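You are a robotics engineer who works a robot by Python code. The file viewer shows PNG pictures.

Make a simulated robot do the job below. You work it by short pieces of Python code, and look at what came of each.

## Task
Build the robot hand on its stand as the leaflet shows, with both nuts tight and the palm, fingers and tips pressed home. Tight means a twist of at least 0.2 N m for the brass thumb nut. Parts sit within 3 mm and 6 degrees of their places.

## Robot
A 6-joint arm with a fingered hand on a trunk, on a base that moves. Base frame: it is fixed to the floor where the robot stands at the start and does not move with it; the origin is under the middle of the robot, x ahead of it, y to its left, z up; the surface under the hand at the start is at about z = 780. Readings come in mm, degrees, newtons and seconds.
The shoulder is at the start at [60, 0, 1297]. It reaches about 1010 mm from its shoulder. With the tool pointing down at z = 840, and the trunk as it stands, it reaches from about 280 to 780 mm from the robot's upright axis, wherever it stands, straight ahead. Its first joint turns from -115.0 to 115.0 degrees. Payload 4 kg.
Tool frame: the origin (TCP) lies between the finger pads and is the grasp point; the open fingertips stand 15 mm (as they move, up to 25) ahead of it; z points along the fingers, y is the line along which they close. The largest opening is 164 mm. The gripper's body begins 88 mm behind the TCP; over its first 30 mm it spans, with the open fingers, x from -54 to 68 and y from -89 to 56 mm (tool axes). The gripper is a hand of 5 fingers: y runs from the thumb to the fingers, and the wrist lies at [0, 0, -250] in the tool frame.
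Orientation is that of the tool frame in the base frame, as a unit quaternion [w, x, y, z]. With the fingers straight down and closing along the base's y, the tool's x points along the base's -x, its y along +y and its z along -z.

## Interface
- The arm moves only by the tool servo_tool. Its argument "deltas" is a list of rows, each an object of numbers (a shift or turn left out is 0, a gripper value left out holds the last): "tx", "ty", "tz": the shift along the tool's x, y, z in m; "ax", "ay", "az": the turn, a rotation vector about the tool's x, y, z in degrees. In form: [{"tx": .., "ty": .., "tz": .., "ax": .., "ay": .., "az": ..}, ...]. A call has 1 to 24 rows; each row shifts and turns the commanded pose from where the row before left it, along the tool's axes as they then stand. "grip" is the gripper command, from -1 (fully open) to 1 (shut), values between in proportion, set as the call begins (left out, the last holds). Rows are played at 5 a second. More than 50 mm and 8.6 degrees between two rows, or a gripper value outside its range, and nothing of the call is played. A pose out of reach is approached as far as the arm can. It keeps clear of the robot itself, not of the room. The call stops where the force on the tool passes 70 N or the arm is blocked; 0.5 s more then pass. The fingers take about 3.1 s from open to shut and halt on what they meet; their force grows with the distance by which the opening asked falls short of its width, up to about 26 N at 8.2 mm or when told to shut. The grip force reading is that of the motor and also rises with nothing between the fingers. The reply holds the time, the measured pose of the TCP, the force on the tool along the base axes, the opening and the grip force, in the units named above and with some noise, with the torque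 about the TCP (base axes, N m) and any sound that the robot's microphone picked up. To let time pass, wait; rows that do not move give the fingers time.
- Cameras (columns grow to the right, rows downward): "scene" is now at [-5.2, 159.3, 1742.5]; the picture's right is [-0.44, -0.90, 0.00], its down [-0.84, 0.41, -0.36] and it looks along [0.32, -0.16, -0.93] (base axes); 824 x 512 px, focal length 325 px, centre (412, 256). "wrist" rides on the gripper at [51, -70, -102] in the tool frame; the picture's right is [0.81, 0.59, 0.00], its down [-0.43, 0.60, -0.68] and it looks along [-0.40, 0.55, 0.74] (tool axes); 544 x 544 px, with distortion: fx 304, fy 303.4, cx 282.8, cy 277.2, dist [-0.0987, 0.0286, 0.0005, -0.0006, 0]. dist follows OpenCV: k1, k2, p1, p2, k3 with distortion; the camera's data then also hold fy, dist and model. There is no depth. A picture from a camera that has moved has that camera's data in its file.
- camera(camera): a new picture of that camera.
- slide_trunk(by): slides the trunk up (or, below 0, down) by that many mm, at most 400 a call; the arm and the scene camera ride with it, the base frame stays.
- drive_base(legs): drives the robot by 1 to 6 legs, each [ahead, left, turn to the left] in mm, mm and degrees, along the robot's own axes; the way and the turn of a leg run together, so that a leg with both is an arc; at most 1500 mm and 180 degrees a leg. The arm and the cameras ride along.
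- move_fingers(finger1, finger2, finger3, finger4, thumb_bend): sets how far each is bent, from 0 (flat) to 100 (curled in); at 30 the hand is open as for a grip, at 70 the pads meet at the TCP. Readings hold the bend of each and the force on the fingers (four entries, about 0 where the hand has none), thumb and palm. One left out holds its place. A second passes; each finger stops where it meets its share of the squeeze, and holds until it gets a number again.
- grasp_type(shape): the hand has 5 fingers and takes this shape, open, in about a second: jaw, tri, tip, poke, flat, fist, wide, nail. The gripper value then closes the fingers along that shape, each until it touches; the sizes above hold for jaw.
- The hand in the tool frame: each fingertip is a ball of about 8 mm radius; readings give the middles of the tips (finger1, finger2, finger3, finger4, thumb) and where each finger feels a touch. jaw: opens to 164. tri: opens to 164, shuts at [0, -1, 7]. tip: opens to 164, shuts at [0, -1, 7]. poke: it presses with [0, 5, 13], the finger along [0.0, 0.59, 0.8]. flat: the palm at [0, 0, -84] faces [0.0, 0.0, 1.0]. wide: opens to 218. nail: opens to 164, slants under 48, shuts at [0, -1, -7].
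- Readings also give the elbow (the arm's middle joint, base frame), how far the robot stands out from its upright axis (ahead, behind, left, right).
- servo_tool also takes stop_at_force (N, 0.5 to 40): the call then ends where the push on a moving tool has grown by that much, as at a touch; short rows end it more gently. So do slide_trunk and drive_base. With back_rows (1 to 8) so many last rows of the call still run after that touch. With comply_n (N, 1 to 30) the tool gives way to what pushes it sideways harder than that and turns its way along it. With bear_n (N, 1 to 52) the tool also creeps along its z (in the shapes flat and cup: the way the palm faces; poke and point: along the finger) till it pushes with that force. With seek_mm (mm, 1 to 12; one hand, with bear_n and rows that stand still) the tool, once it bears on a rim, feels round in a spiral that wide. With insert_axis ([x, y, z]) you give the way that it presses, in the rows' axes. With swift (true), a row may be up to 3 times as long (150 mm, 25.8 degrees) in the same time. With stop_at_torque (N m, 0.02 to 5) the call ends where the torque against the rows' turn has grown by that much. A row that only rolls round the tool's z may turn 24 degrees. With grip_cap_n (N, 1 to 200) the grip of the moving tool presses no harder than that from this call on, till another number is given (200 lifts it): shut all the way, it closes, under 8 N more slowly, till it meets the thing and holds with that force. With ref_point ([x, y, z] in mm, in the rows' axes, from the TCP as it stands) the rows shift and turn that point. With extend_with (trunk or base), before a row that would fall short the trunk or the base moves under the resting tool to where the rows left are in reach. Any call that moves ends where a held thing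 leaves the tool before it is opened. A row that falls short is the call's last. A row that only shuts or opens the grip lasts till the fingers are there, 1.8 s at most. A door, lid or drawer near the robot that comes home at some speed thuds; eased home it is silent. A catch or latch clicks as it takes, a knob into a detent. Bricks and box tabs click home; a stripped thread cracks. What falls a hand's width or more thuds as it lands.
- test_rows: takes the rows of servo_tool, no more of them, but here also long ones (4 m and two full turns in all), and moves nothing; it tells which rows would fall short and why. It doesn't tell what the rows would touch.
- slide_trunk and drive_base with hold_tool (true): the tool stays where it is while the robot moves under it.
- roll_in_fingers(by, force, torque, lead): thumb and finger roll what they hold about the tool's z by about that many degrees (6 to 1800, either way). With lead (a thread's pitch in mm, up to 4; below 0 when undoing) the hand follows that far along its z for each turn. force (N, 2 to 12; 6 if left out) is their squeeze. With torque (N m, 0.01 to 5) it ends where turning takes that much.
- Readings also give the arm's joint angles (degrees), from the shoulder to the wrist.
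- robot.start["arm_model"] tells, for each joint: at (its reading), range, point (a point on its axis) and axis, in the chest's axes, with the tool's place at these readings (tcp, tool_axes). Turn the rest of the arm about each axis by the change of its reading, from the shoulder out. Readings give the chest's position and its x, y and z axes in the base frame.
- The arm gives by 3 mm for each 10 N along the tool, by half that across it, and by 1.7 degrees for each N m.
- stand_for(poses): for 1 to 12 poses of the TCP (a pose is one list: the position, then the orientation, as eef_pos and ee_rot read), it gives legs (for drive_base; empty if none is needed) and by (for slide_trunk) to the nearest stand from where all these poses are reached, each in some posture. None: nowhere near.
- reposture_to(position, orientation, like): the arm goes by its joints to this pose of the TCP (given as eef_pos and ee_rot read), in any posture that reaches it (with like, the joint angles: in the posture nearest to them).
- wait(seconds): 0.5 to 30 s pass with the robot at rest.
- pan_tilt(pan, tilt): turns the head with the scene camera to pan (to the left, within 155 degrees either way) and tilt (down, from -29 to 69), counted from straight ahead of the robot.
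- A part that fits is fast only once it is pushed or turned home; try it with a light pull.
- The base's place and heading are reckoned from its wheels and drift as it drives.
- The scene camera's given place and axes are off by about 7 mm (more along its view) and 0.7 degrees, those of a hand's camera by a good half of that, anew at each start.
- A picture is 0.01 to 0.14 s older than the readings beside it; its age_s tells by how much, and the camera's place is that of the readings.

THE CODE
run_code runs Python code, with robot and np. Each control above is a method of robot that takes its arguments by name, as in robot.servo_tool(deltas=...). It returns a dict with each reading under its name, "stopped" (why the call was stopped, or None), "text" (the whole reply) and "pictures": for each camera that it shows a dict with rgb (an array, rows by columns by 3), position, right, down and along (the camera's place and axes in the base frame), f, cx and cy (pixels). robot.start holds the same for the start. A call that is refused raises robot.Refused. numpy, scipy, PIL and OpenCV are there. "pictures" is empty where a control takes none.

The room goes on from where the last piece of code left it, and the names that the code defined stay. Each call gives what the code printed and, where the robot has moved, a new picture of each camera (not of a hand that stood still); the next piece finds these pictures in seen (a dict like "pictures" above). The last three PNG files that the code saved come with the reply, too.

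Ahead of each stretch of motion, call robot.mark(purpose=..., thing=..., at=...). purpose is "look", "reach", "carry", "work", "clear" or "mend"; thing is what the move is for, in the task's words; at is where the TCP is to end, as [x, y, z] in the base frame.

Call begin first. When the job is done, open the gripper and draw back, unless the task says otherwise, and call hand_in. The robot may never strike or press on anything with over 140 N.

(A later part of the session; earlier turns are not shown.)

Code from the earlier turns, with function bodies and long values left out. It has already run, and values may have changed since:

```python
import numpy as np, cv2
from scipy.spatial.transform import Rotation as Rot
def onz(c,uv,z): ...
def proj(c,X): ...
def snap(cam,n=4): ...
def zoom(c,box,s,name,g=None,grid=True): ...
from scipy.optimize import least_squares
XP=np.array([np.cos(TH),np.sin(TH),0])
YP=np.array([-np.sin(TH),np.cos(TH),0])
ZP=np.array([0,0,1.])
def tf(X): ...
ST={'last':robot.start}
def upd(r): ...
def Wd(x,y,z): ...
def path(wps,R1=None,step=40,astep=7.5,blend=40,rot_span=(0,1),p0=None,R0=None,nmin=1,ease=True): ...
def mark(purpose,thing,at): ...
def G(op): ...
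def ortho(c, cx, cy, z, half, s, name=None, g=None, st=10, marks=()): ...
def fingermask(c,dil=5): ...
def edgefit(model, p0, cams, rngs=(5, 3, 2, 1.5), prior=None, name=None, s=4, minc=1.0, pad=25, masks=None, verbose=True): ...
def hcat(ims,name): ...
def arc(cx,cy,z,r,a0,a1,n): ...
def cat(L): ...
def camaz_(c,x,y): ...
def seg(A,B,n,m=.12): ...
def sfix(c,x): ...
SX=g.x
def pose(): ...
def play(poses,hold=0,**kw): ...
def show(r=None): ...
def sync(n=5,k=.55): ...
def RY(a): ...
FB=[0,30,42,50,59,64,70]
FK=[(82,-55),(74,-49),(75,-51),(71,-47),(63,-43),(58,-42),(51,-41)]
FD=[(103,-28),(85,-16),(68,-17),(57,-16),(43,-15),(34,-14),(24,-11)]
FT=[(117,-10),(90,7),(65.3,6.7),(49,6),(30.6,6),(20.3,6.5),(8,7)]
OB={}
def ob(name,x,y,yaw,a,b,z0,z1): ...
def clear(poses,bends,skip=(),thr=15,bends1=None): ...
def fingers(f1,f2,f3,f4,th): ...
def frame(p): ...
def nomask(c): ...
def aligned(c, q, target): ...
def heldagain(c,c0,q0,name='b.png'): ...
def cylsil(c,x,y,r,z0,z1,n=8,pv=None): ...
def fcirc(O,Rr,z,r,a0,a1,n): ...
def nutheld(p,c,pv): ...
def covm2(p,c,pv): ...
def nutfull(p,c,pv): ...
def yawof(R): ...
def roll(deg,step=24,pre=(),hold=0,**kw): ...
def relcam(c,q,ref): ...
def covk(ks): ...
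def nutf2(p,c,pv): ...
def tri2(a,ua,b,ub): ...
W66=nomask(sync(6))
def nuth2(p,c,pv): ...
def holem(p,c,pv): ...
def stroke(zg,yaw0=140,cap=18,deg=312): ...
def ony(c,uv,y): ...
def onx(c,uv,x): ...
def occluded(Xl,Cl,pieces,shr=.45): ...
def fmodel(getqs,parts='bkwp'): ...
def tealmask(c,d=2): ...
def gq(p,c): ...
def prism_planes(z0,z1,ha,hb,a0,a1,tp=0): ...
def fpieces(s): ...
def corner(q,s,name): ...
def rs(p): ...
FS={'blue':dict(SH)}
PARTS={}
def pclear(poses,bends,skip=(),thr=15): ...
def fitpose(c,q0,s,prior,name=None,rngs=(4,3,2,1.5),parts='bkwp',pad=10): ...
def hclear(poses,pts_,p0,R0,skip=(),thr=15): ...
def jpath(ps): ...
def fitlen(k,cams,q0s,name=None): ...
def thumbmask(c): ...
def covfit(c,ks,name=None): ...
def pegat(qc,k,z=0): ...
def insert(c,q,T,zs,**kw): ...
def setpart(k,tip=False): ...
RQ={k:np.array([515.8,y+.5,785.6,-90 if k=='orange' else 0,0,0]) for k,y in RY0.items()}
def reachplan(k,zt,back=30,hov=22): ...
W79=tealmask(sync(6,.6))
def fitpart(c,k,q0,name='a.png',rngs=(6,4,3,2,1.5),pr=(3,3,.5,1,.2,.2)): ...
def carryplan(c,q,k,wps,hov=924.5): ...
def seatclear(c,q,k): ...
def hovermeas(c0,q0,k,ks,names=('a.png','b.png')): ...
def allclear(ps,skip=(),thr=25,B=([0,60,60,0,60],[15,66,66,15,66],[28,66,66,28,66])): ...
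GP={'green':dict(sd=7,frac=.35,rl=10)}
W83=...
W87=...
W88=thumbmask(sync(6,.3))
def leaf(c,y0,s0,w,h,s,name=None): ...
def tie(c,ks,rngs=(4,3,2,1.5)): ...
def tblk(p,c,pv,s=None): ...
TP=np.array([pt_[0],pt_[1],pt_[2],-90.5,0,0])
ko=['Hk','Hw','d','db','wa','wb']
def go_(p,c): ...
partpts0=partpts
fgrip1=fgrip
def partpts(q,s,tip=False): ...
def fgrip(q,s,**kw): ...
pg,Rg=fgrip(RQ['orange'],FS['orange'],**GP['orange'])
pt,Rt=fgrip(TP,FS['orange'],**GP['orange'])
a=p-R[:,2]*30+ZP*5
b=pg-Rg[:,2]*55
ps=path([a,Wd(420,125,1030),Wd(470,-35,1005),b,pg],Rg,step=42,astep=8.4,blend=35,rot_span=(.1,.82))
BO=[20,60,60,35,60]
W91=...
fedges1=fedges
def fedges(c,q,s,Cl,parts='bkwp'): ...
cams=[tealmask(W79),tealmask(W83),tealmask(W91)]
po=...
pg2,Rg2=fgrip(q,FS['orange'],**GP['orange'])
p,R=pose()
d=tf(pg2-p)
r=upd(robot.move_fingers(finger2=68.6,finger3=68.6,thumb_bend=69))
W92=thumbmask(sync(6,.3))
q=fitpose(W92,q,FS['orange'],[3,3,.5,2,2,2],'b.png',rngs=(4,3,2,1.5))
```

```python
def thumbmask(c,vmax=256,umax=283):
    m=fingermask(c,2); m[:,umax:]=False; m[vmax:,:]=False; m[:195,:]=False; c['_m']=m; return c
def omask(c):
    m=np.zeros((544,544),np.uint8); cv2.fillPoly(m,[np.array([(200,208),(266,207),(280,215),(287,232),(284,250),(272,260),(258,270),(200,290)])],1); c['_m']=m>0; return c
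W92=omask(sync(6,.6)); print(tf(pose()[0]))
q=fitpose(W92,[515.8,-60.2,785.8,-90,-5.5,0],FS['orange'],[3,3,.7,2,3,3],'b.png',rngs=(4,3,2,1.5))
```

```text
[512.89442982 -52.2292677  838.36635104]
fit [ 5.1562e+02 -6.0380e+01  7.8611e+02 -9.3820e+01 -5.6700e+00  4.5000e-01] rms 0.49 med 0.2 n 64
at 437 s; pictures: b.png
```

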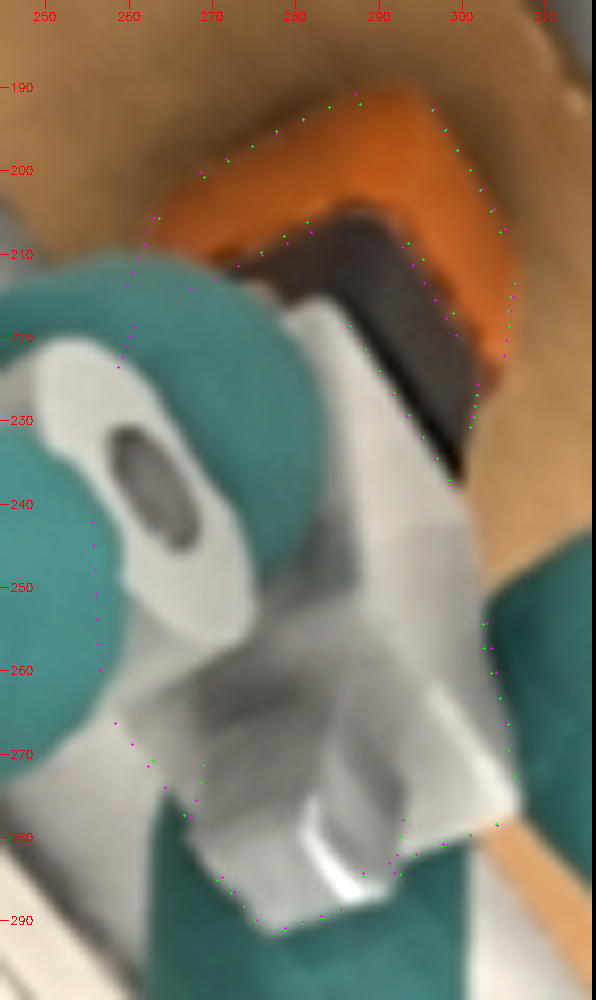

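```python
PARTS.pop('orange'); mark('carry','orange thumb',fgrip(TP,FS['orange'],**GP['orange'])[0])
p,R=pose(); ph,Rh=aligned(W92,q,TP+[0,0,18,0,0,0]); ps_,Rs=aligned(W92,q,TP+[0,0,-1,0,0,0]); print(tf(ph),tf(-Rh[:,2]),yawof(Rh))
BC=[19,62.5,62,35,69]
print(allclear([(ph+ZP*80,Rh),(ph,Rh),(ps_,Rs)],thr=14,B=(BC,)))
lift=[(p+Wd(0,.05*z,z),R) for z in(4,10,19)]; t=tf(p); th=tf(ph)
ps=lift+path([Wd(t[0]-8,t[1],t[2]+70),Wd(440,-10,1005),Wd(th[0],70,1018),Wd(th[0],th[1],1018),ph],Rh,step=42,blend=35,p0=lift[-1][0],R0=R,rot_span=(.05,.6))
print(len(ps),hclear(ps[2:],partpts(q,FS['orange']),p,R),allclear(ps,thr=15,B=(BC,)),jpath(ps))
```

```text
[379.10116067 187.23701393 939.52397927] [-0.10263182  0.09822921  0.98985743] 93.50158422392522
{'cover': (1.6, 'f3.2'), 'nut1': (5.0, 'f3.1'), 'm_red': (7.7, 'f4.1'), 'm_yellow': (8.8, 'f4.1')}
16 {'cover': (8.5, [379.0, 187.0, 960.0]), 'tpeg': (8.2, [379.0, 187.0, 940.0]), 'palm': (13.1, [379.0, 187.0, 940.0])} {'nut1': (10.4, 'f3.2'), 'm_red': (12.7, 'f4.2'), 'm_yellow': (12.7, 'f4.2'), 'leaflet': (14.1, 'f4.2')} [[38, 35, 111, -19, 26, -101], [38, 34, 111, -18, 26, -102], [37, 33, 111, -18, 27, -103], [38, 31, 111, -17, 29, -104], [38, 27, 113, -14, 32, -107], [38, 21, 116, -11, 35, -111], [39, 14, 119, -9, 38, -114], [39, 8, 123, -7, 41, -116], [37, 1, 128, -6, 42, -116], [35, -4, 133, -5, 43, -115], [31, -9, 137, -5, 44, -111], [24, -11, 139, -6, 45, -103], [17, -12, 140, -7, 45, -95], [13, -9, 143, -8, 40, -90], [13, -4, 144, -10, 34, -88], [13, -2, 145, -10, 32, -87]]
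at 437 s; pictures: none, as the robot has not moved
```

```python
r=play(ps[:6]); show(r); print(r['bend'],r['fingertips'])
W93=omask(sync(4,0))
q93=fitpose(W93,heldagain(W93,W92,q),FS['orange'],[3,3,.7,2,3,3],'b.png',rngs=(6,4,3,2,1.5)); print((q93-heldagain(W93,W92,q)).round(1))
```

```text
t 438.2 cmd [512.7 -51.3 858.8] cam-cmd [-0.1  1.2 -0.5] eef-cmd [-0.8  0.   0.4] rot [-0.03  0.13  0.04] 
   F [0.8 0.3 0.1] T [-0.01  0.02 -0.03] open 87.5 gf 11.4 ff [0.0, 2.2, 9.7, 0.1, 10.9, 0.0] J [37.7, 32.3, 0.0, 111.4, -17.4, 27.5, -103.1] ['stopped in row 5: the held thing left the tool; the commanded pose is now the measured one']
[20.0, 66.0, 59.0, 35.0, 67.0] [[97.9, -31.8, 0.7], [7.4, 10.0, 9.3], [-13.1, 20.6, 14.1], [-74.9, -25.5, 7.5], [-0.4, -0.8, 1.8]]
fit [512.22 -60.07 806.3  -93.83  -8.32   9.55] rms 0.61 med 0.46 n 43
[-3.2 -0.6 -0.2 -0.  -2.7  9.1]
at 438 s; pictures: scene, wrist, b.png
```

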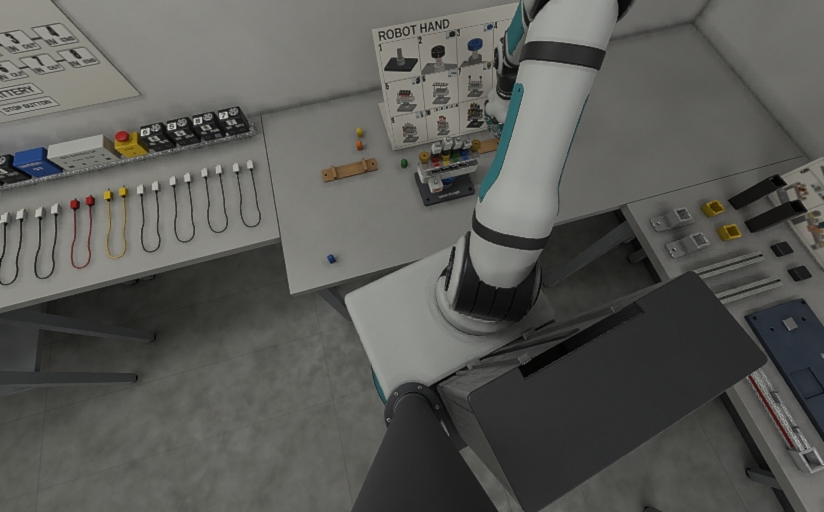

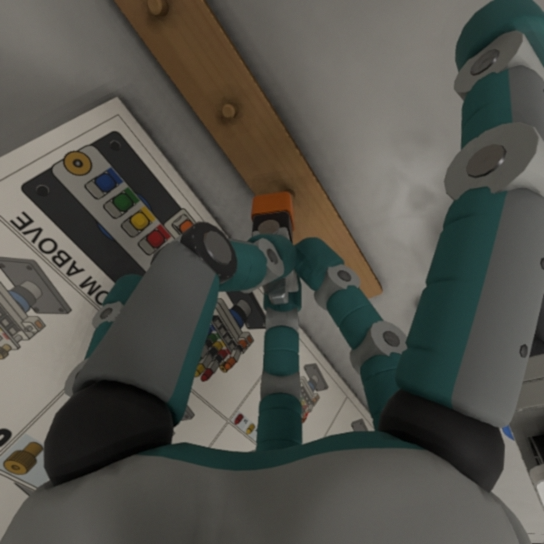

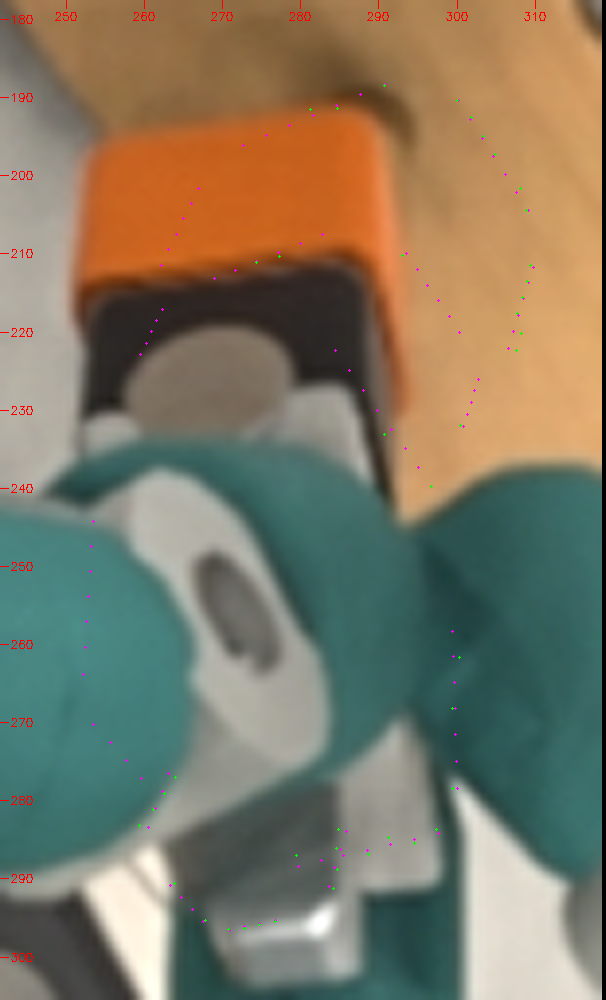

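```python
W93=sync(8,.5); print(tf(pose()[0]))
zoom(W93,(225,165,345,325),6.5,'a.png')
print(ST['last']['text'])
```

```text
[512.46725242 -50.99611819 858.76091186]
time: 438.2
eef_pos: [494.0, -143.7, 859.2]
ee_rot: [0.033, 0.084, 0.99, -0.105]
ft_force: [0.8, 0.2, 0.1]
torque: [-0.01, 0.02, -0.03]
opening: 87.5
gripper_force: 11.4
shape: fingers
bend: [20.0, 66.0, 59.0, 35.0, 67.0]
finger forces: [0.0, 2.2, 9.7, 0.1, 10.9, 0.0]
fingertips: [[97.9, -31.8, 0.7], [7.4, 10.0, 9.3], [-13.1, 20.6, 14.1], [-74.9, -25.5, 7.5], [-0.4, -0.8, 1.8]]
touch: [-, [3.2, 8.4, 8.6], [-11.5, 18.0, 9.0], -, [-3.7, 1.8, 6.4]]
joint angles: [37.7, 32.3, 0.0, 111.4, -17.4, 27.5, -103.1]
elbow: [264.2, 76.5, 1407.8]
joints allow a turn about the tool's z of: [270.0, -70.0]
trunk travel left (down, up): [-657.0, 333.0]
robot x, y, heading: [27.5, 209.7, 0.1]
stands out: [549.0, 321.0, 308.0, 413.0]
chest position: [32.2, 209.6, 1129.0]
chest axes: [[1.0, 0.0009, -0.0014], [-0.0009, 1.0, 0.0005], [0.0014, -0.0005, 1.0]]
head pan, tilt: [-26.0, 68.8]
stopped in row 5: the held thing left the tool; the commanded pose is now the measured one
at 438 s; pictures: a.png
```

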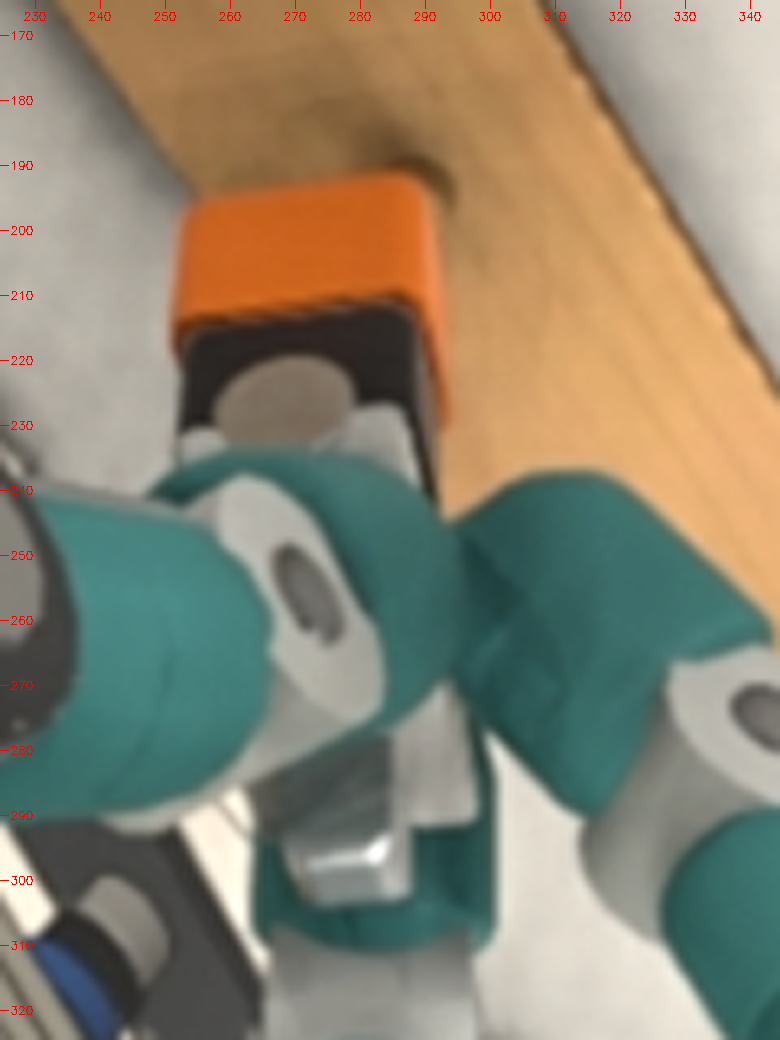

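```python
def corner2(q,s,n):
    X=corner(q,s,n); return X+frame(q)[1][:,1]*s.get('db',0)*(n[:2] in('w1','p0','p1'))
M={'b0.BL':(252.5,196.3),'b0.BR':(289.5,190.8),'b1.BL':(250.8,214),'b1.FR':(293.8,229.5),'k0.BL':(253,215),'k0.BR':(288,210.8),'w0.BR':(286,226.5),'w0.BL':(252.3,230.5),'w1.FR':(298.3,290.5),'p1.FR':(286.3,302.5),'p1.FL':(273,303.8)}
s=FS['orange']
rr=least_squares(lambda p:np.concatenate([proj(W93,corner2(p,s,n))-np.array(uv) for n,uv in M.items()]),[520,-55,806,-60,-5,0],loss='soft_l1'); print(rr.x.round(1),rr.fun.round(1))
m=np.zeros((544,544),np.uint8); cv2.fillPoly(m,[np.array([(200,232),(276,232),(290,240),(330,236),(340,290),(312,290),(300,275),(292,270),(280,280),(255,292),(200,292)])],1); W93['_m']=m>0
q93=fitpose(W93,rr.x,s,[3,3,3,3,3,3],'b.png',rngs=(3,2,1.5))
p,R=pose(); O,Rr=frame(q93)
for nm,i in(('f2',1),('f3',2),('th',4)):
    print(nm,(Rr.T@(p+R@np.array(ST['last']['fingertips'][i])-O)).round(1),(Rr.T@(p+R@np.array(ST['last']['touch'][i])-O)).round(1))
print('rack pegs',tf(onz(W93,(289.5,196),785.6)),tf(onz(W93,(228,105),785.6)))
zoom(W93,(200,80,260,135),10,'c.png')
```

```text
[ 5.195e+02 -6.450e+01  8.078e+02 -1.159e+02 -1.930e+01  7.000e-01] [ 0.9 -0.7 -1.  -0.2  0.6  0.1 -0.5  1.4  0.5  0.2 -0.6 -0.2  0.3 -0.3
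 -0.5  0.1  0.5  0.1 -1.   0.1  0.6 -0.1]
fit [ 5.1918e+02 -6.4610e+01  8.0979e+02 -1.1610e+02 -1.7300e+01 -6.3000e-01] rms 0.65 med 0.35 n 64
f2 [ -2.7 -15.7  42.1] [ -3.  -11.2  42.9]
f3 [-21.7  -1.8  39.9] [-18.   -2.3  44.6]
th [ 4.5 -4.1 49. ] [ 0.1 -2.2 45. ]
rack pegs [516.69581867 -58.81725973 785.6       ] [ 517.00064709 -122.25004411  785.6       ]
at 438 s; pictures: b.png, c.png
```

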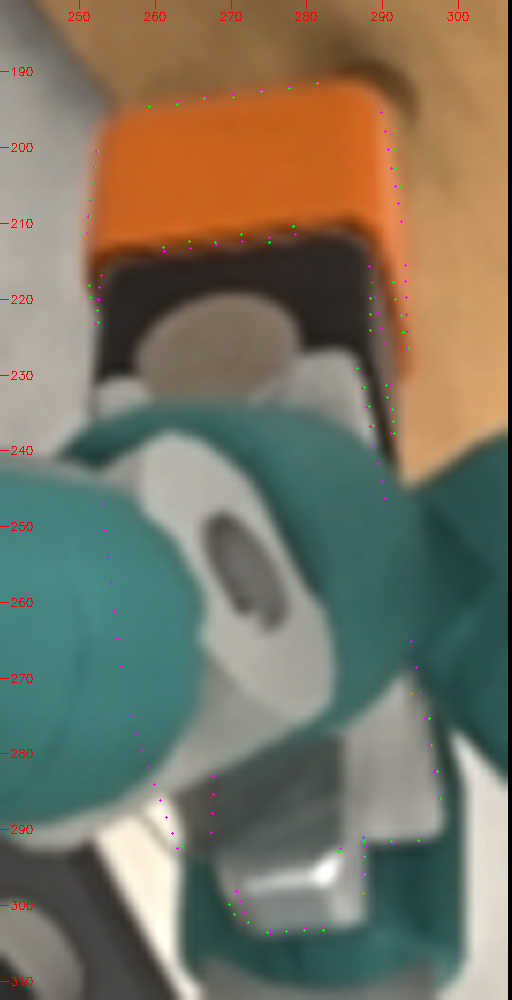

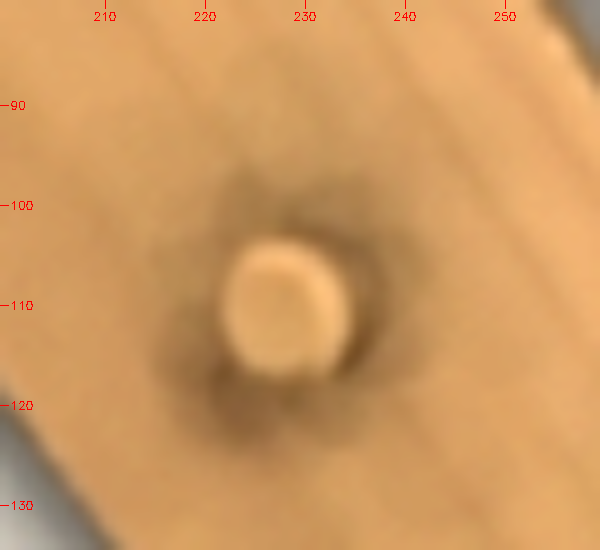

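```python
def rpeg(p,c,pv):
    x,y,r_,h=p; az=camaz_(c,pv[0],pv[1])
    return cat([arc(x,y,785.6+h,r_,az+80,az+280,14),arc(x,y,785.6,r_,az-70,az+70,10)]+cylsil(c,x,y,r_,785.6,785.6+h,5,pv[:2]))
hcat([zoom(W91,(195,95,245,140),10,None),zoom(W87,(340,100,390,145),10,None)],'a.png')
for c,y in((W91,-120.9),(W87,-179.5),(W88,-180),(W93,-120.5)):
    edgefit(rpeg,[516,y,3.7,8],[nomask(dict(c))],rngs=(3,2,1.5),prior=[3,3,1,4],name='b.png' if c is W87 else None,pad=8)
```

```text
fit [ 517.3  -121.18    4.61    1.78] rms 0.46 med 0.17 n 22
fit [ 515.92 -180.29    3.32    7.93] rms 0.38 med 0.11 n 32
fit [ 516.45 -180.36    3.39    7.76] rms 0.35 med 0.14 n 31
fit [ 516.76 -119.5     3.28    6.51] rms 0.35 med 0.2 n 25
at 438 s; pictures: a.png, b.png
```

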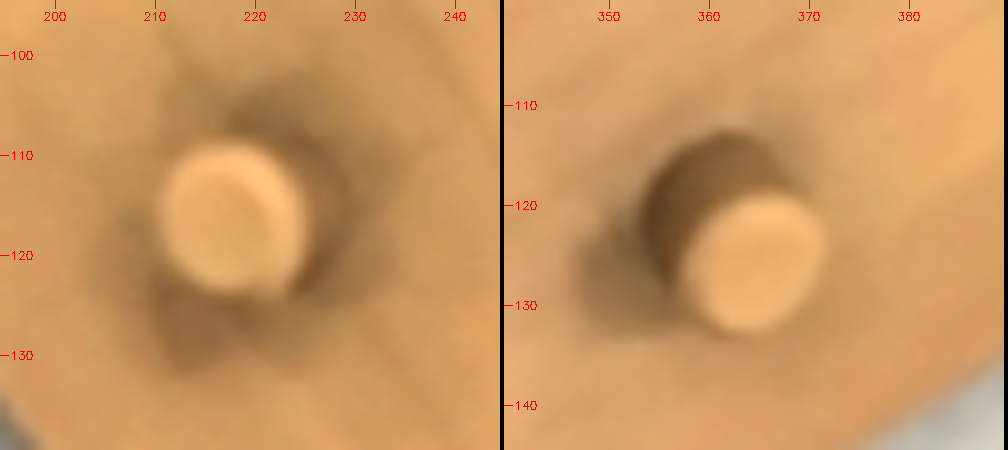

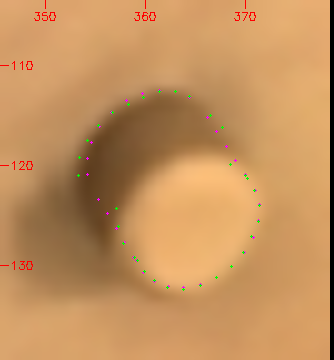

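```python
mark('mend','orange thumb',Wd(513,-62,838))
qe=np.array([520.2,-63.4,806.2,-116,-18.3,0]); TR=np.array([516.5,-59.9,785.6,-124,0,0])
p,R=pose(); n=6
ps=[aligned(W93,qe,qe+(TR+[0,0,14,0,0,0]-qe)*f) for f in (.1,.3,.52,.74,.92,1)]
print(tf(ps[-1][0]),tf(-ps[-1][1][:,2]),yawof(ps[-1][1]),allclear(ps,thr=20,B=([20,66,59,35,70],)),jpath(ps))
r=play(ps,hold=1); show(r); print(r['bend'],r['fingertips'])
W94=sync(8,.4); W94['_m']=W93['_m']
q94=fitpose(W94,heldagain(W94,W93,q93),s,[3,3,1,3,3,3],'b.png',rngs=(3,2,1.5)); print((q94-heldagain(W94,W93,q93)).round(1))
zoom(W94,(180,80,340,260),6,'a.png')
```

```text
[508.1846123  -63.50497345 853.39739416] [-0.10310262 -0.10196518  0.98943062] 82.2336624906133 {} [[38, 33, 110, -14, 28, -106], [40, 34, 109, -6, 30, -113], [42, 35, 107, 1, 32, -119], [44, 36, 105, 7, 35, -124], [46, 37, 104, 11, 38, -127], [46, 37, 103, 13, 39, -128]]
t 439.4 cmd [511.  -55.1 857.5] cam-cmd [-1.4  0.7  1.7] eef-cmd [-2.  -0.7  1.3] rot [ 2.8  -0.42 -1.6 ] 
   F [-0.1 -0.3  0.3] T [ 0.   -0.02 -0.02] open 85.4 gf 0.1 ff [0.0, 0.0, 0.1, 0.1, 0.0, 0.0] J [41.1, 33.1, 0.0, 109.1, -3.3, 30.1, -115.4] ['stopped in row 4: the held thing left the tool; the commanded pose is now the measured one']
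[20.0, 70.0, 68.0, 35.0, 69.0] [[97.9, -31.8, 0.7], [4.7, 4.1, 7.0], [-8.8, 8.6, 8.7], [-74.9, -25.5, 7.5], [-0.1, -10.2, 6.6]]
fit [ 515.59  -62.84  808.23 -122.9   -11.81    1.2 ] rms 0.64 med 0.33 n 19
[-1.8 -1.   0.4 -2.8 -2.8  2. ]
at 439 s; pictures: scene, wrist, b.png, a.png
```

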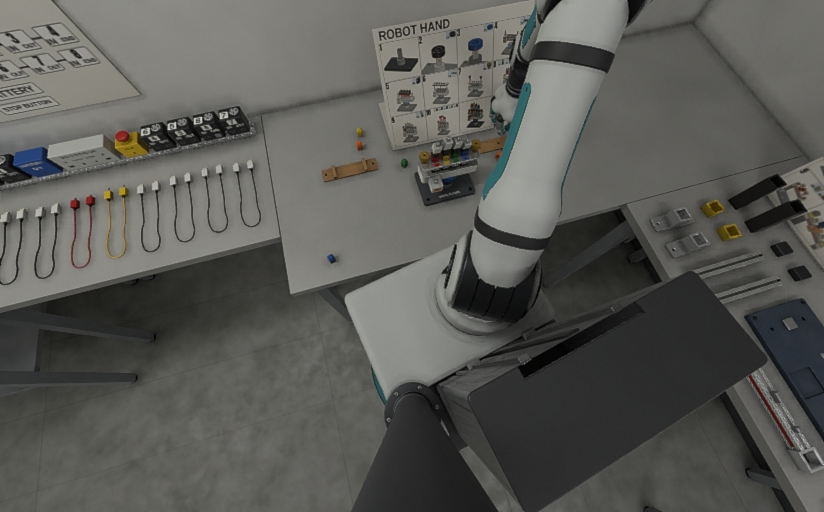

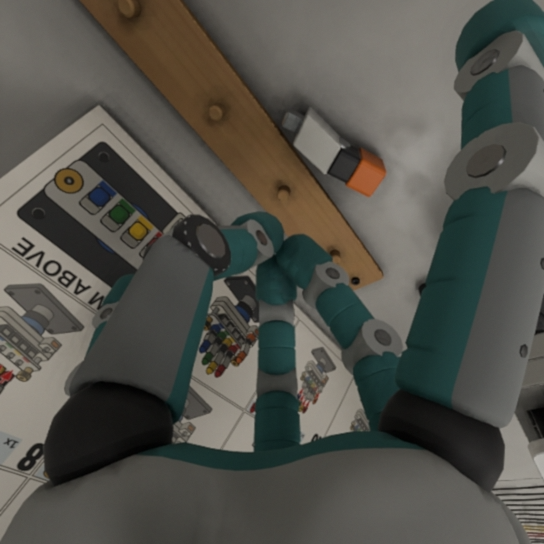

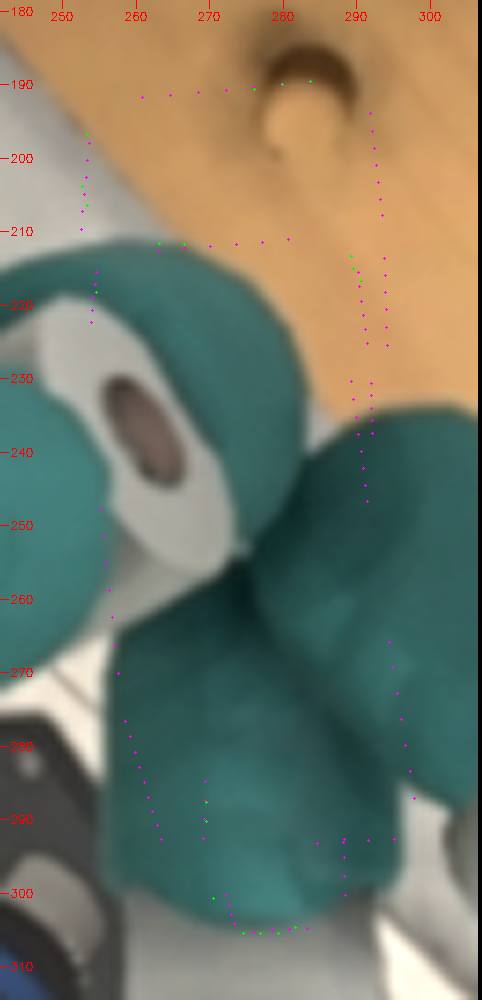

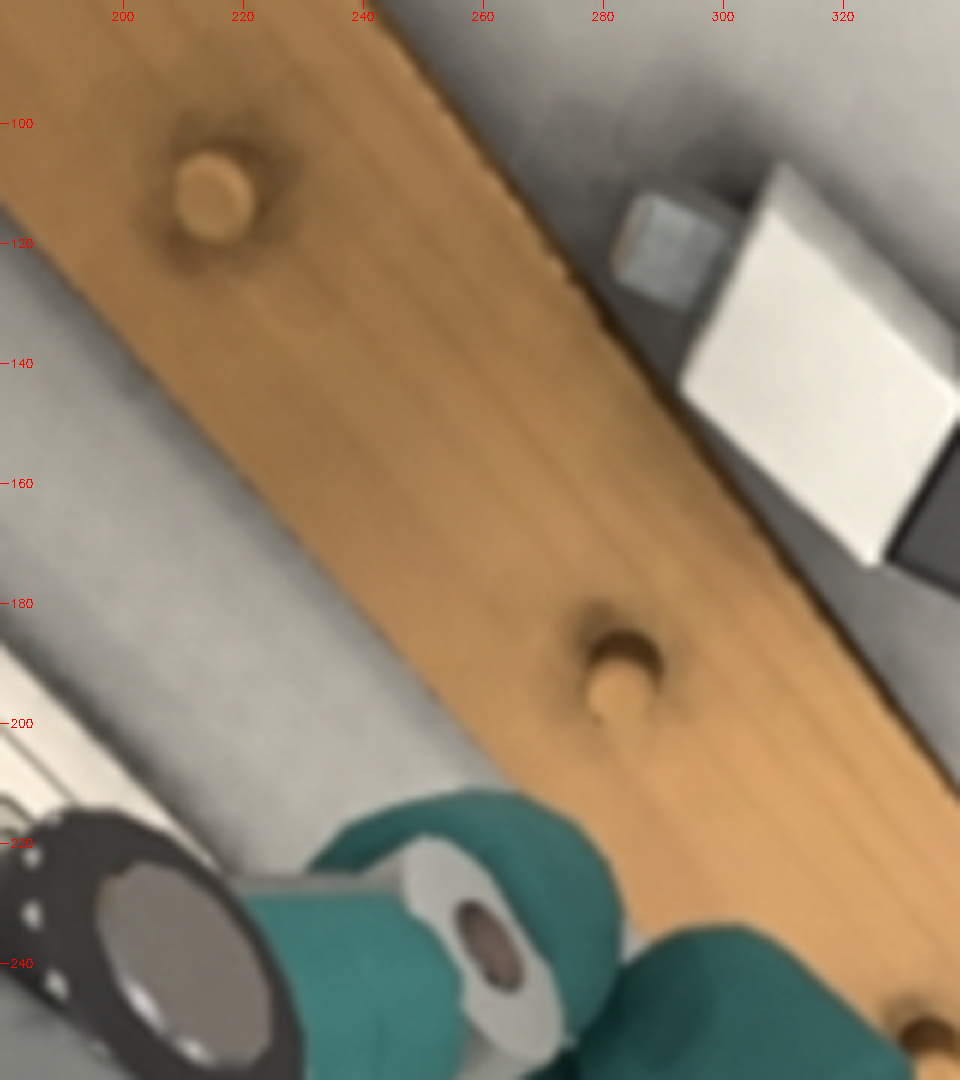

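```python
W94=nomask(sync(8,.7)); print(tf(pose()[0]),yawof(pose()[1]))
zoom(W94,(270,95,400,210),8,'a.png')
ortho(W94,475,-65,799,50,10,'b.png')
S6=sfix(snap('scene',6),SX); zoom(S6,(440,110,560,200),8,'c.png')
```

```text
[509.64733829 -55.08347485 858.75218366] 87.17120034905386
at 439 s; pictures: a.png, b.png, c.png
```

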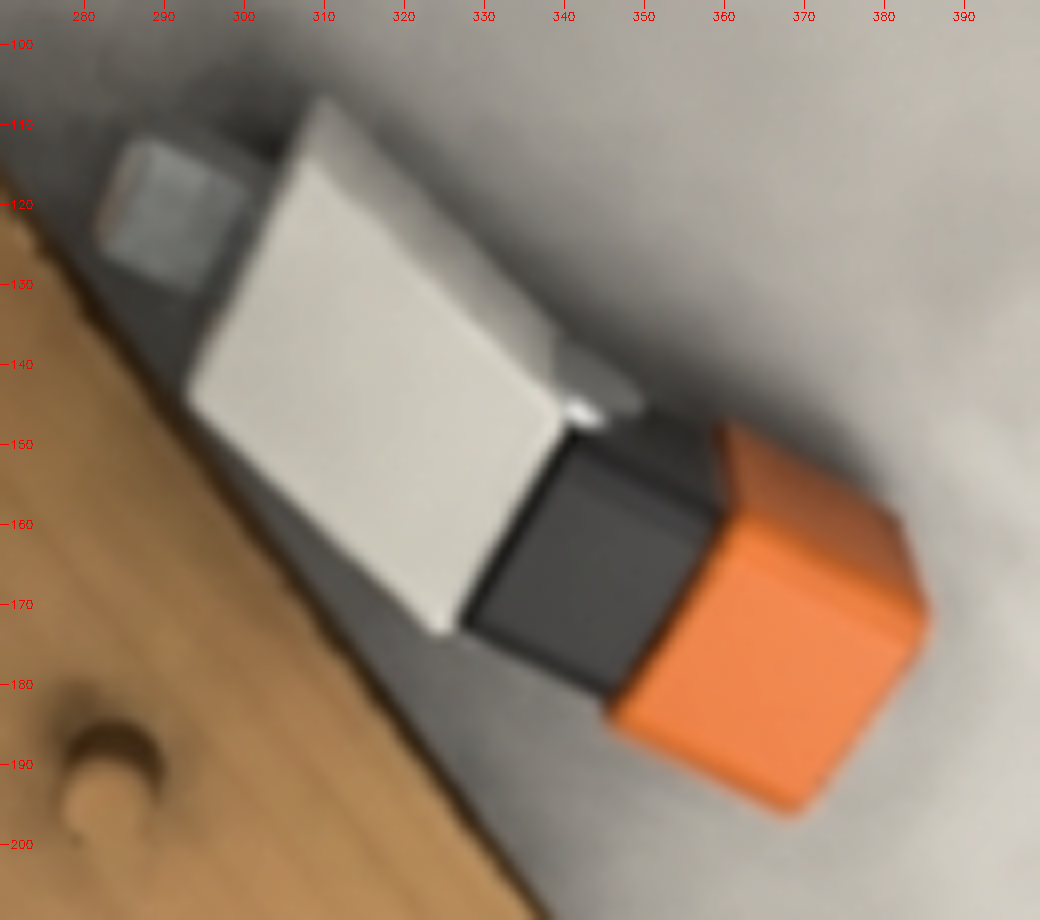

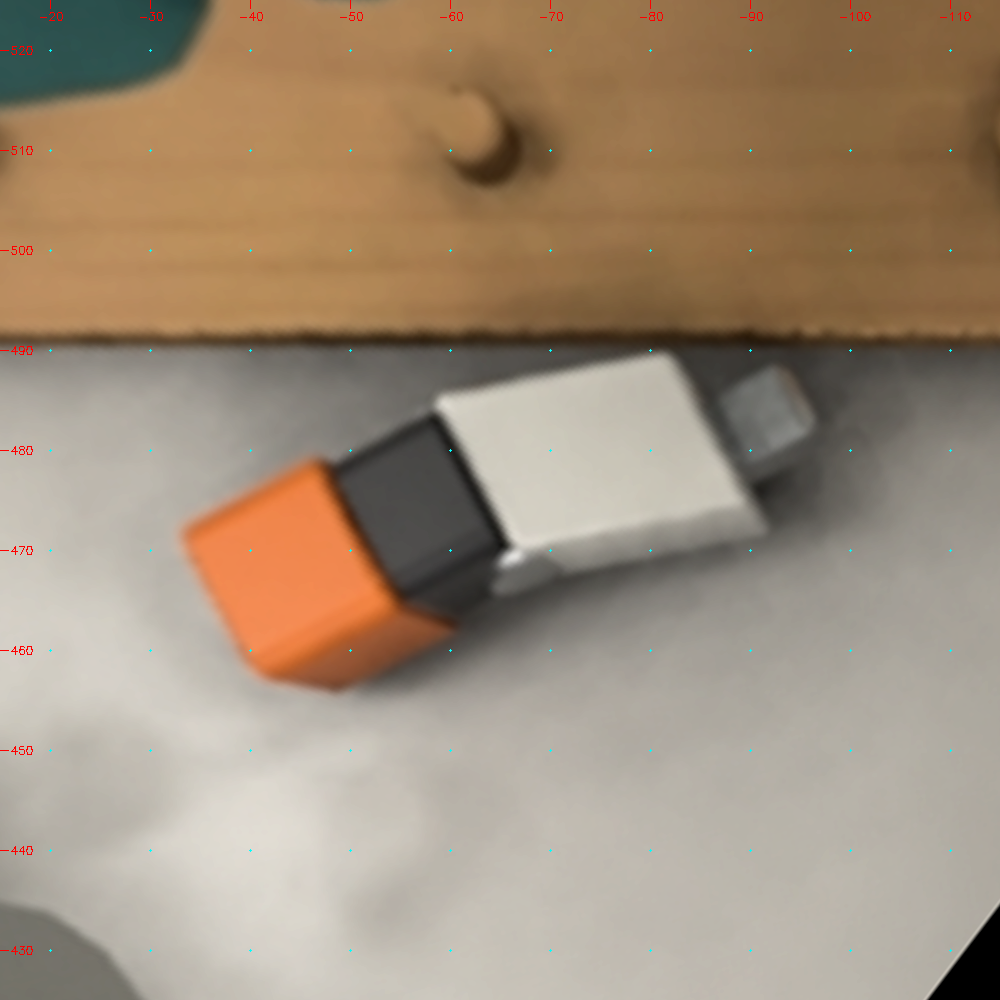

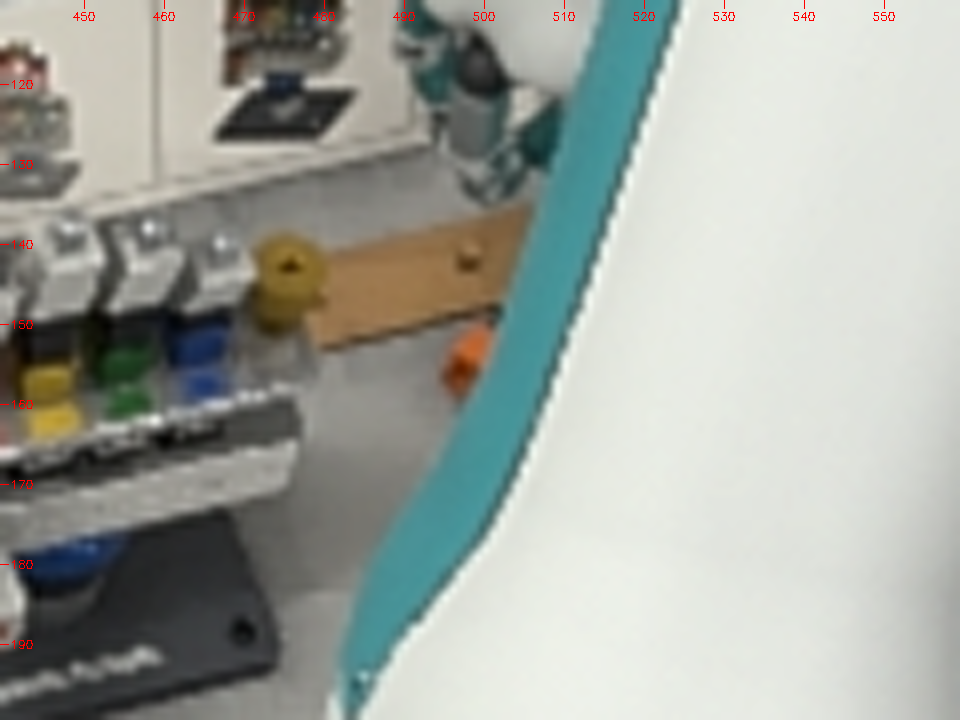

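```python
def qof(O,Rr):
    B=np.stack([XP,YP,ZP],1); M=B.T@Rr; up=M[:,2]; ax=np.cross([0,0,1],up); an=np.arctan2(np.linalg.norm(ax),up[2]); rv=ax/(np.linalg.norm(ax)+1e-12)*an
    Z=Rot.from_rotvec(rv).as_matrix().T@M; return np.r_[tf(O),np.degrees(np.arctan2(Z[1,0],Z[0,0])),np.degrees(rv[:2])]
def lie(x,y,psi,z=790.36,el=.8):
    a=np.radians(psi+90); return np.array([x,y,z,psi+90,(90-el)*np.cos(a),(90-el)*np.sin(a)])
s=FS['orange']
def faceL(q,s):
    O,Rr=frame(q); P=lambda a,b,z:O+Rr@np.array([a,b,z]); d,db,wa,wb,Hk,Hw,ba,bb,Hb=[s[k] for k in('d','db','wa','wb','Hk','Hw','ba','bb','Hb')]; L=[]
    for i in(1,-1): L.append(seg(P(i*wa,wb,Hk),P(-d+i*wa,wb+db,Hw),9,.1))
    L+=[seg(P(-d-wa,wb+db,Hw),P(-d+wa,wb+db,Hw),7,.12),seg(P(-wa,wb,Hk),P(wa,wb,Hk),7,.12),seg(P(-ba,bb,0),P(ba,bb,0),7,.2),seg(P(-ba,bb,Hb),P(ba,bb,Hb),7,.2),seg(P(ba-.3,bb-.3,1),P(ba-.3,bb-.3,Hb-1),6,.15)]
    return cat(L)
def fitlie(c,p0,name='a.png',rngs=(5,3,2,1.5)): return edgefit(lambda p,c,pv:faceL(lie(*p[:4]),s),np.r_[p0,790.36],[c],rngs=rngs,prior=[5,5,10,.3],name=name,pad=20)
pl=fitlie(W94,[464.5,-37,-62]); ql=lie(*pl)
print('rack front edge',[tf(onz(W94,uv,785.6)).round(1) for uv in((274,125),(300,160.5),(331,203))])
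print('rack right end',[tf(onz(W87,uv,785.6)).round(1) for uv in((202.5,189.5),)],[tf(onz(W66,uv,785.6)).round(1) for uv in((66,158),(139,126),(180,190))])
print(FB,FT,FD,FK)
```

```text
fit [464.5  -36.99 -62.67 790.33] rms 0.42 med 0.26 n 52
rack front edge [array([495.6, -93.6, 785.6]), array([495.8, -69. , 785.6]), array([495.9, -35.4, 785.6])]
rack right end [array([ 494.8, -274.1,  785.6])] [array([ 533.5, -278. ,  785.6]), array([ 496.2, -278.4,  785.6]), array([ 494.7, -248.9,  785.6])]
[0, 30, 42, 50, 59, 64, 70] [(117, -10), (90, 7), (65.3, 6.7), (49, 6), (30.6, 6), (20.3, 6.5), (8, 7)] [(103, -28), (85, -16), (68, -17), (57, -16), (43, -15), (34, -14), (24, -11)] [(82, -55), (74, -49), (75, -51), (71, -47), (63, -43), (58, -42), (51, -41)]
at 439 s; pictures: a.png
```

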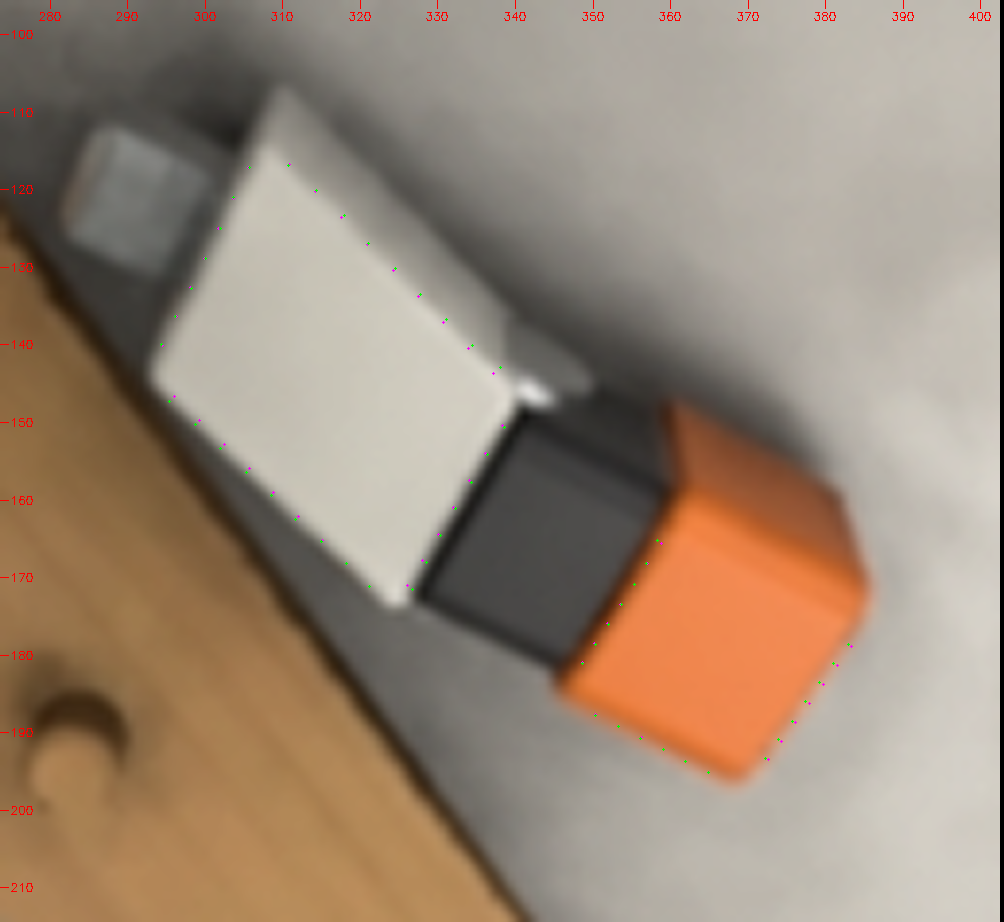

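```python
def lgrip(q,zp,flip,zball,yo=1.5):
    O,Rr=frame(q); f=(zp-s['Hk'])/(s['Hw']-s['Hk']); mid=O+Rr@np.array([-s['d']*f,s['db']*f,zp]); th=np.arctan2(s['d'],s['Hw']-s['Hk'])
    n=tf(Rr@np.array([np.cos(th),0,np.sin(th)])); yw=np.degrees(np.arctan2(n[1],n[0]))+(180 if flip else 0); R=RY(yw)
    p=mid+R[:,1]*yo; p[2]=zball+6.5; return p,R,mid
PARTS['orange']=partpts(ql,s); OB['rackb']=(514.6,-120,0,37.8,317,780,785.6)
for y in(0,-60,-120,-180,-240): ob('rp%d'%y,516,y,0,6.7,6.7,785,793.6)
pg,Rg,mid=lgrip(ql,39.5,False,795); print(tf(pg),yawof(Rg),tf(mid))
t=tf(pg); ps=path([Wd(t[0]+4,t[1]+2,852),Wd(t[0],t[1],828)],Rg,step=20,astep=8.3,blend=15,rot_span=(0,.8))
print(len(ps),clear(ps[:5],[20,70,68,35,69],bends1=[0,62,62,0,62],thr=25),allclear(ps[3:]+[(pg,Rg)],B=([0,62,62,0,62],),thr=20),allclear([(pg,Rg)]*2,('orange',),thr=20),jpath(ps))
mark('mend','orange thumb',pg)
r=play(ps,hold=1,grip=G(32),grip_cap_n=10); show(r); print(r['bend'])
W95=nomask(sync(6,.6)); pl=fitlie(W95,pl[:3]); ql=lie(*pl)
```

```text
[481.45224034 -73.16441135 801.5       ] 11.400288548129927 [479.98183507 -73.46090476 789.78553951]
14 {'leaflet': (23.0, 'f4.2', [507.0, -57.0, 858.0])} {'rackb': (0.6, 'f2.2'), 'orange': (4.2, 'f2.2'), 'rp-60': (5.1, 'f2.2')} {'rackb': (0.2, 'f3.2'), 'rp-60': (3.8, 'f2.2')} [[41, 34, 109, -3, 31, -113], [41, 34, 109, -3, 31, -107], [42, 34, 108, -3, 32, -99], [42, 34, 108, -4, 33, -92], [42, 35, 107, -3, 34, -84], [43, 35, 107, -3, 35, -77], [43, 35, 107, -3, 35, -71], [44, 36, 106, -2, 36, -64], [44, 37, 106, -1, 37, -57], [45, 37, 105, -1, 37, -50], [45, 38, 105, 0, 37, -46], [45, 38, 105, 0, 37, -46], [45, 39, 105, 0, 37, -46], [45, 39, 105, 0, 36, -46]]
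t 442.7 cmd [481.5 -73.2 828. ] cam-cmd [ 0.2  0.3 -0.1] eef-cmd [-0.3  0.  -0.6] rot [ 0.52 -0.56  0.  ] 
   F [-0.3 -0.6  0.2] T [ 0.03 -0.   -0.01] open 32.8 gf 0.1 ff [0.0, 0.0, 0.0, 0.1, 0.0, 0.1] J [44.9, 38.6, 0.0, 104.9, -1.2, 36.4, -44.9] []
[0.0, 62.0, 62.0, 0.0, 62.0]
fit [463.82 -36.53 -62.57 790.35] rms 0.69 med 0.3 n 44
at 443 s; pictures: scene, wrist, a.png
```

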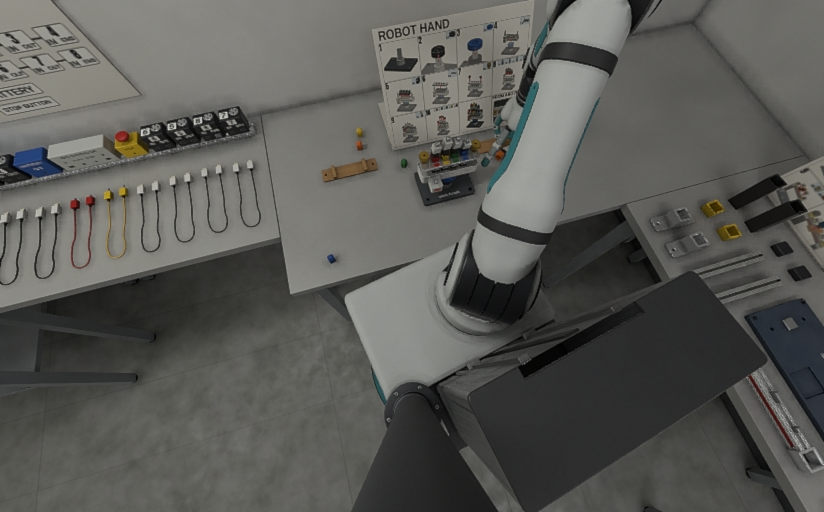

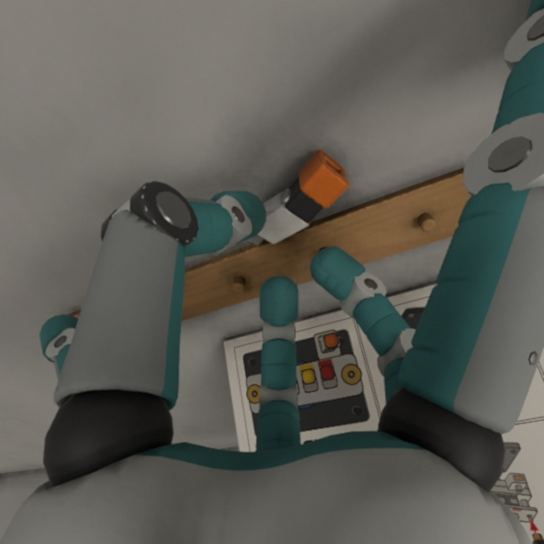

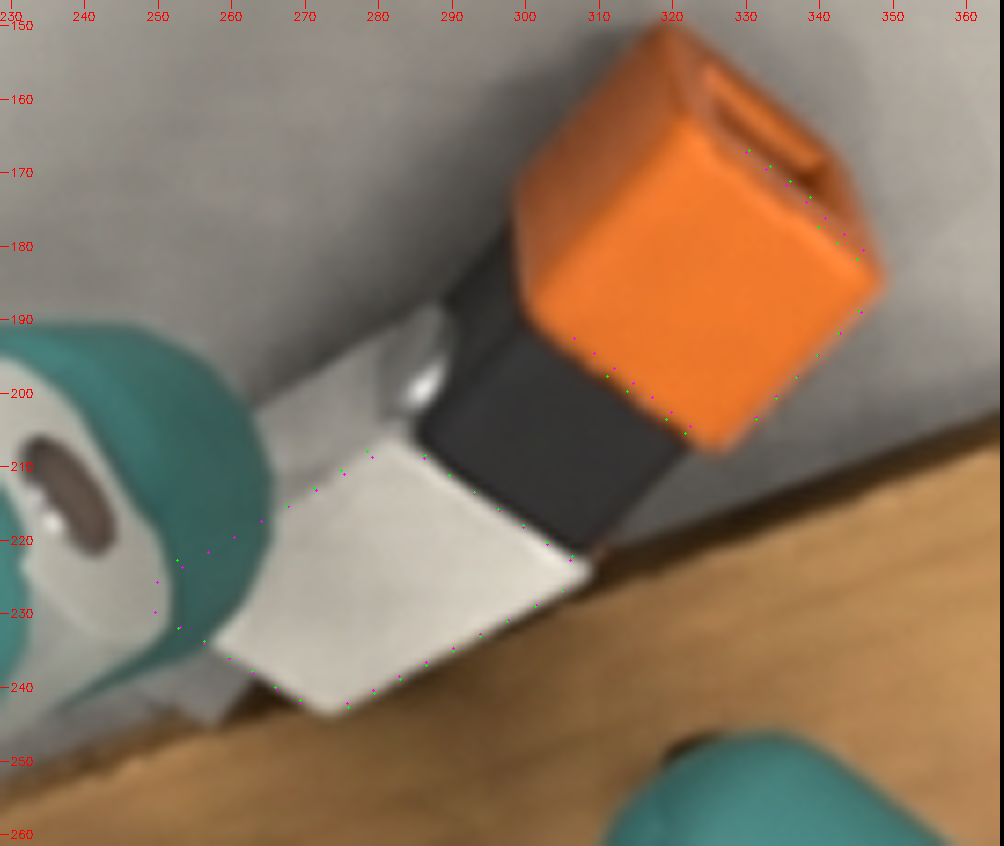

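```python
pg,Rg,mid=lgrip(ql,39.5,False,795); t=tf(pg)
r=play([(Wd(t[0],t[1],z),Rg) for z in(818,809)]); 
r=play([(Wd(t[0],t[1],z),Rg) for z in(805,803,801.5,800.2)],stop_at_force=1.5); show(r); print(r['touch'] if 'touch' in r else None)
```

```text
t 445.0 cmd [480.8 -72.7 801.4] cam-cmd [ 0.5 -1.8 -0.6] eef-cmd [ 1.7 -2.3  0.6] rot [-0.21 -0.24  0.04] 
   F [0.  0.  1.4] T [-0.02 -0.02  0.  ] open 33.1 gf 0.0 ff [0.0, 0.0, 0.9, 0.0, 0.0, 0.0] J [45.3, 41.7, 0.0, 104.4, -0.1, 33.4, -46.1] ["stopped in row 4: the force on the tool changed by as much as was asked; the commanded pose now lies on the row's line, as far along as the tool got"]
[None, None, [-13.0, 19.1, 16.5], None, None]
at 445 s; pictures: scene, wrist
```

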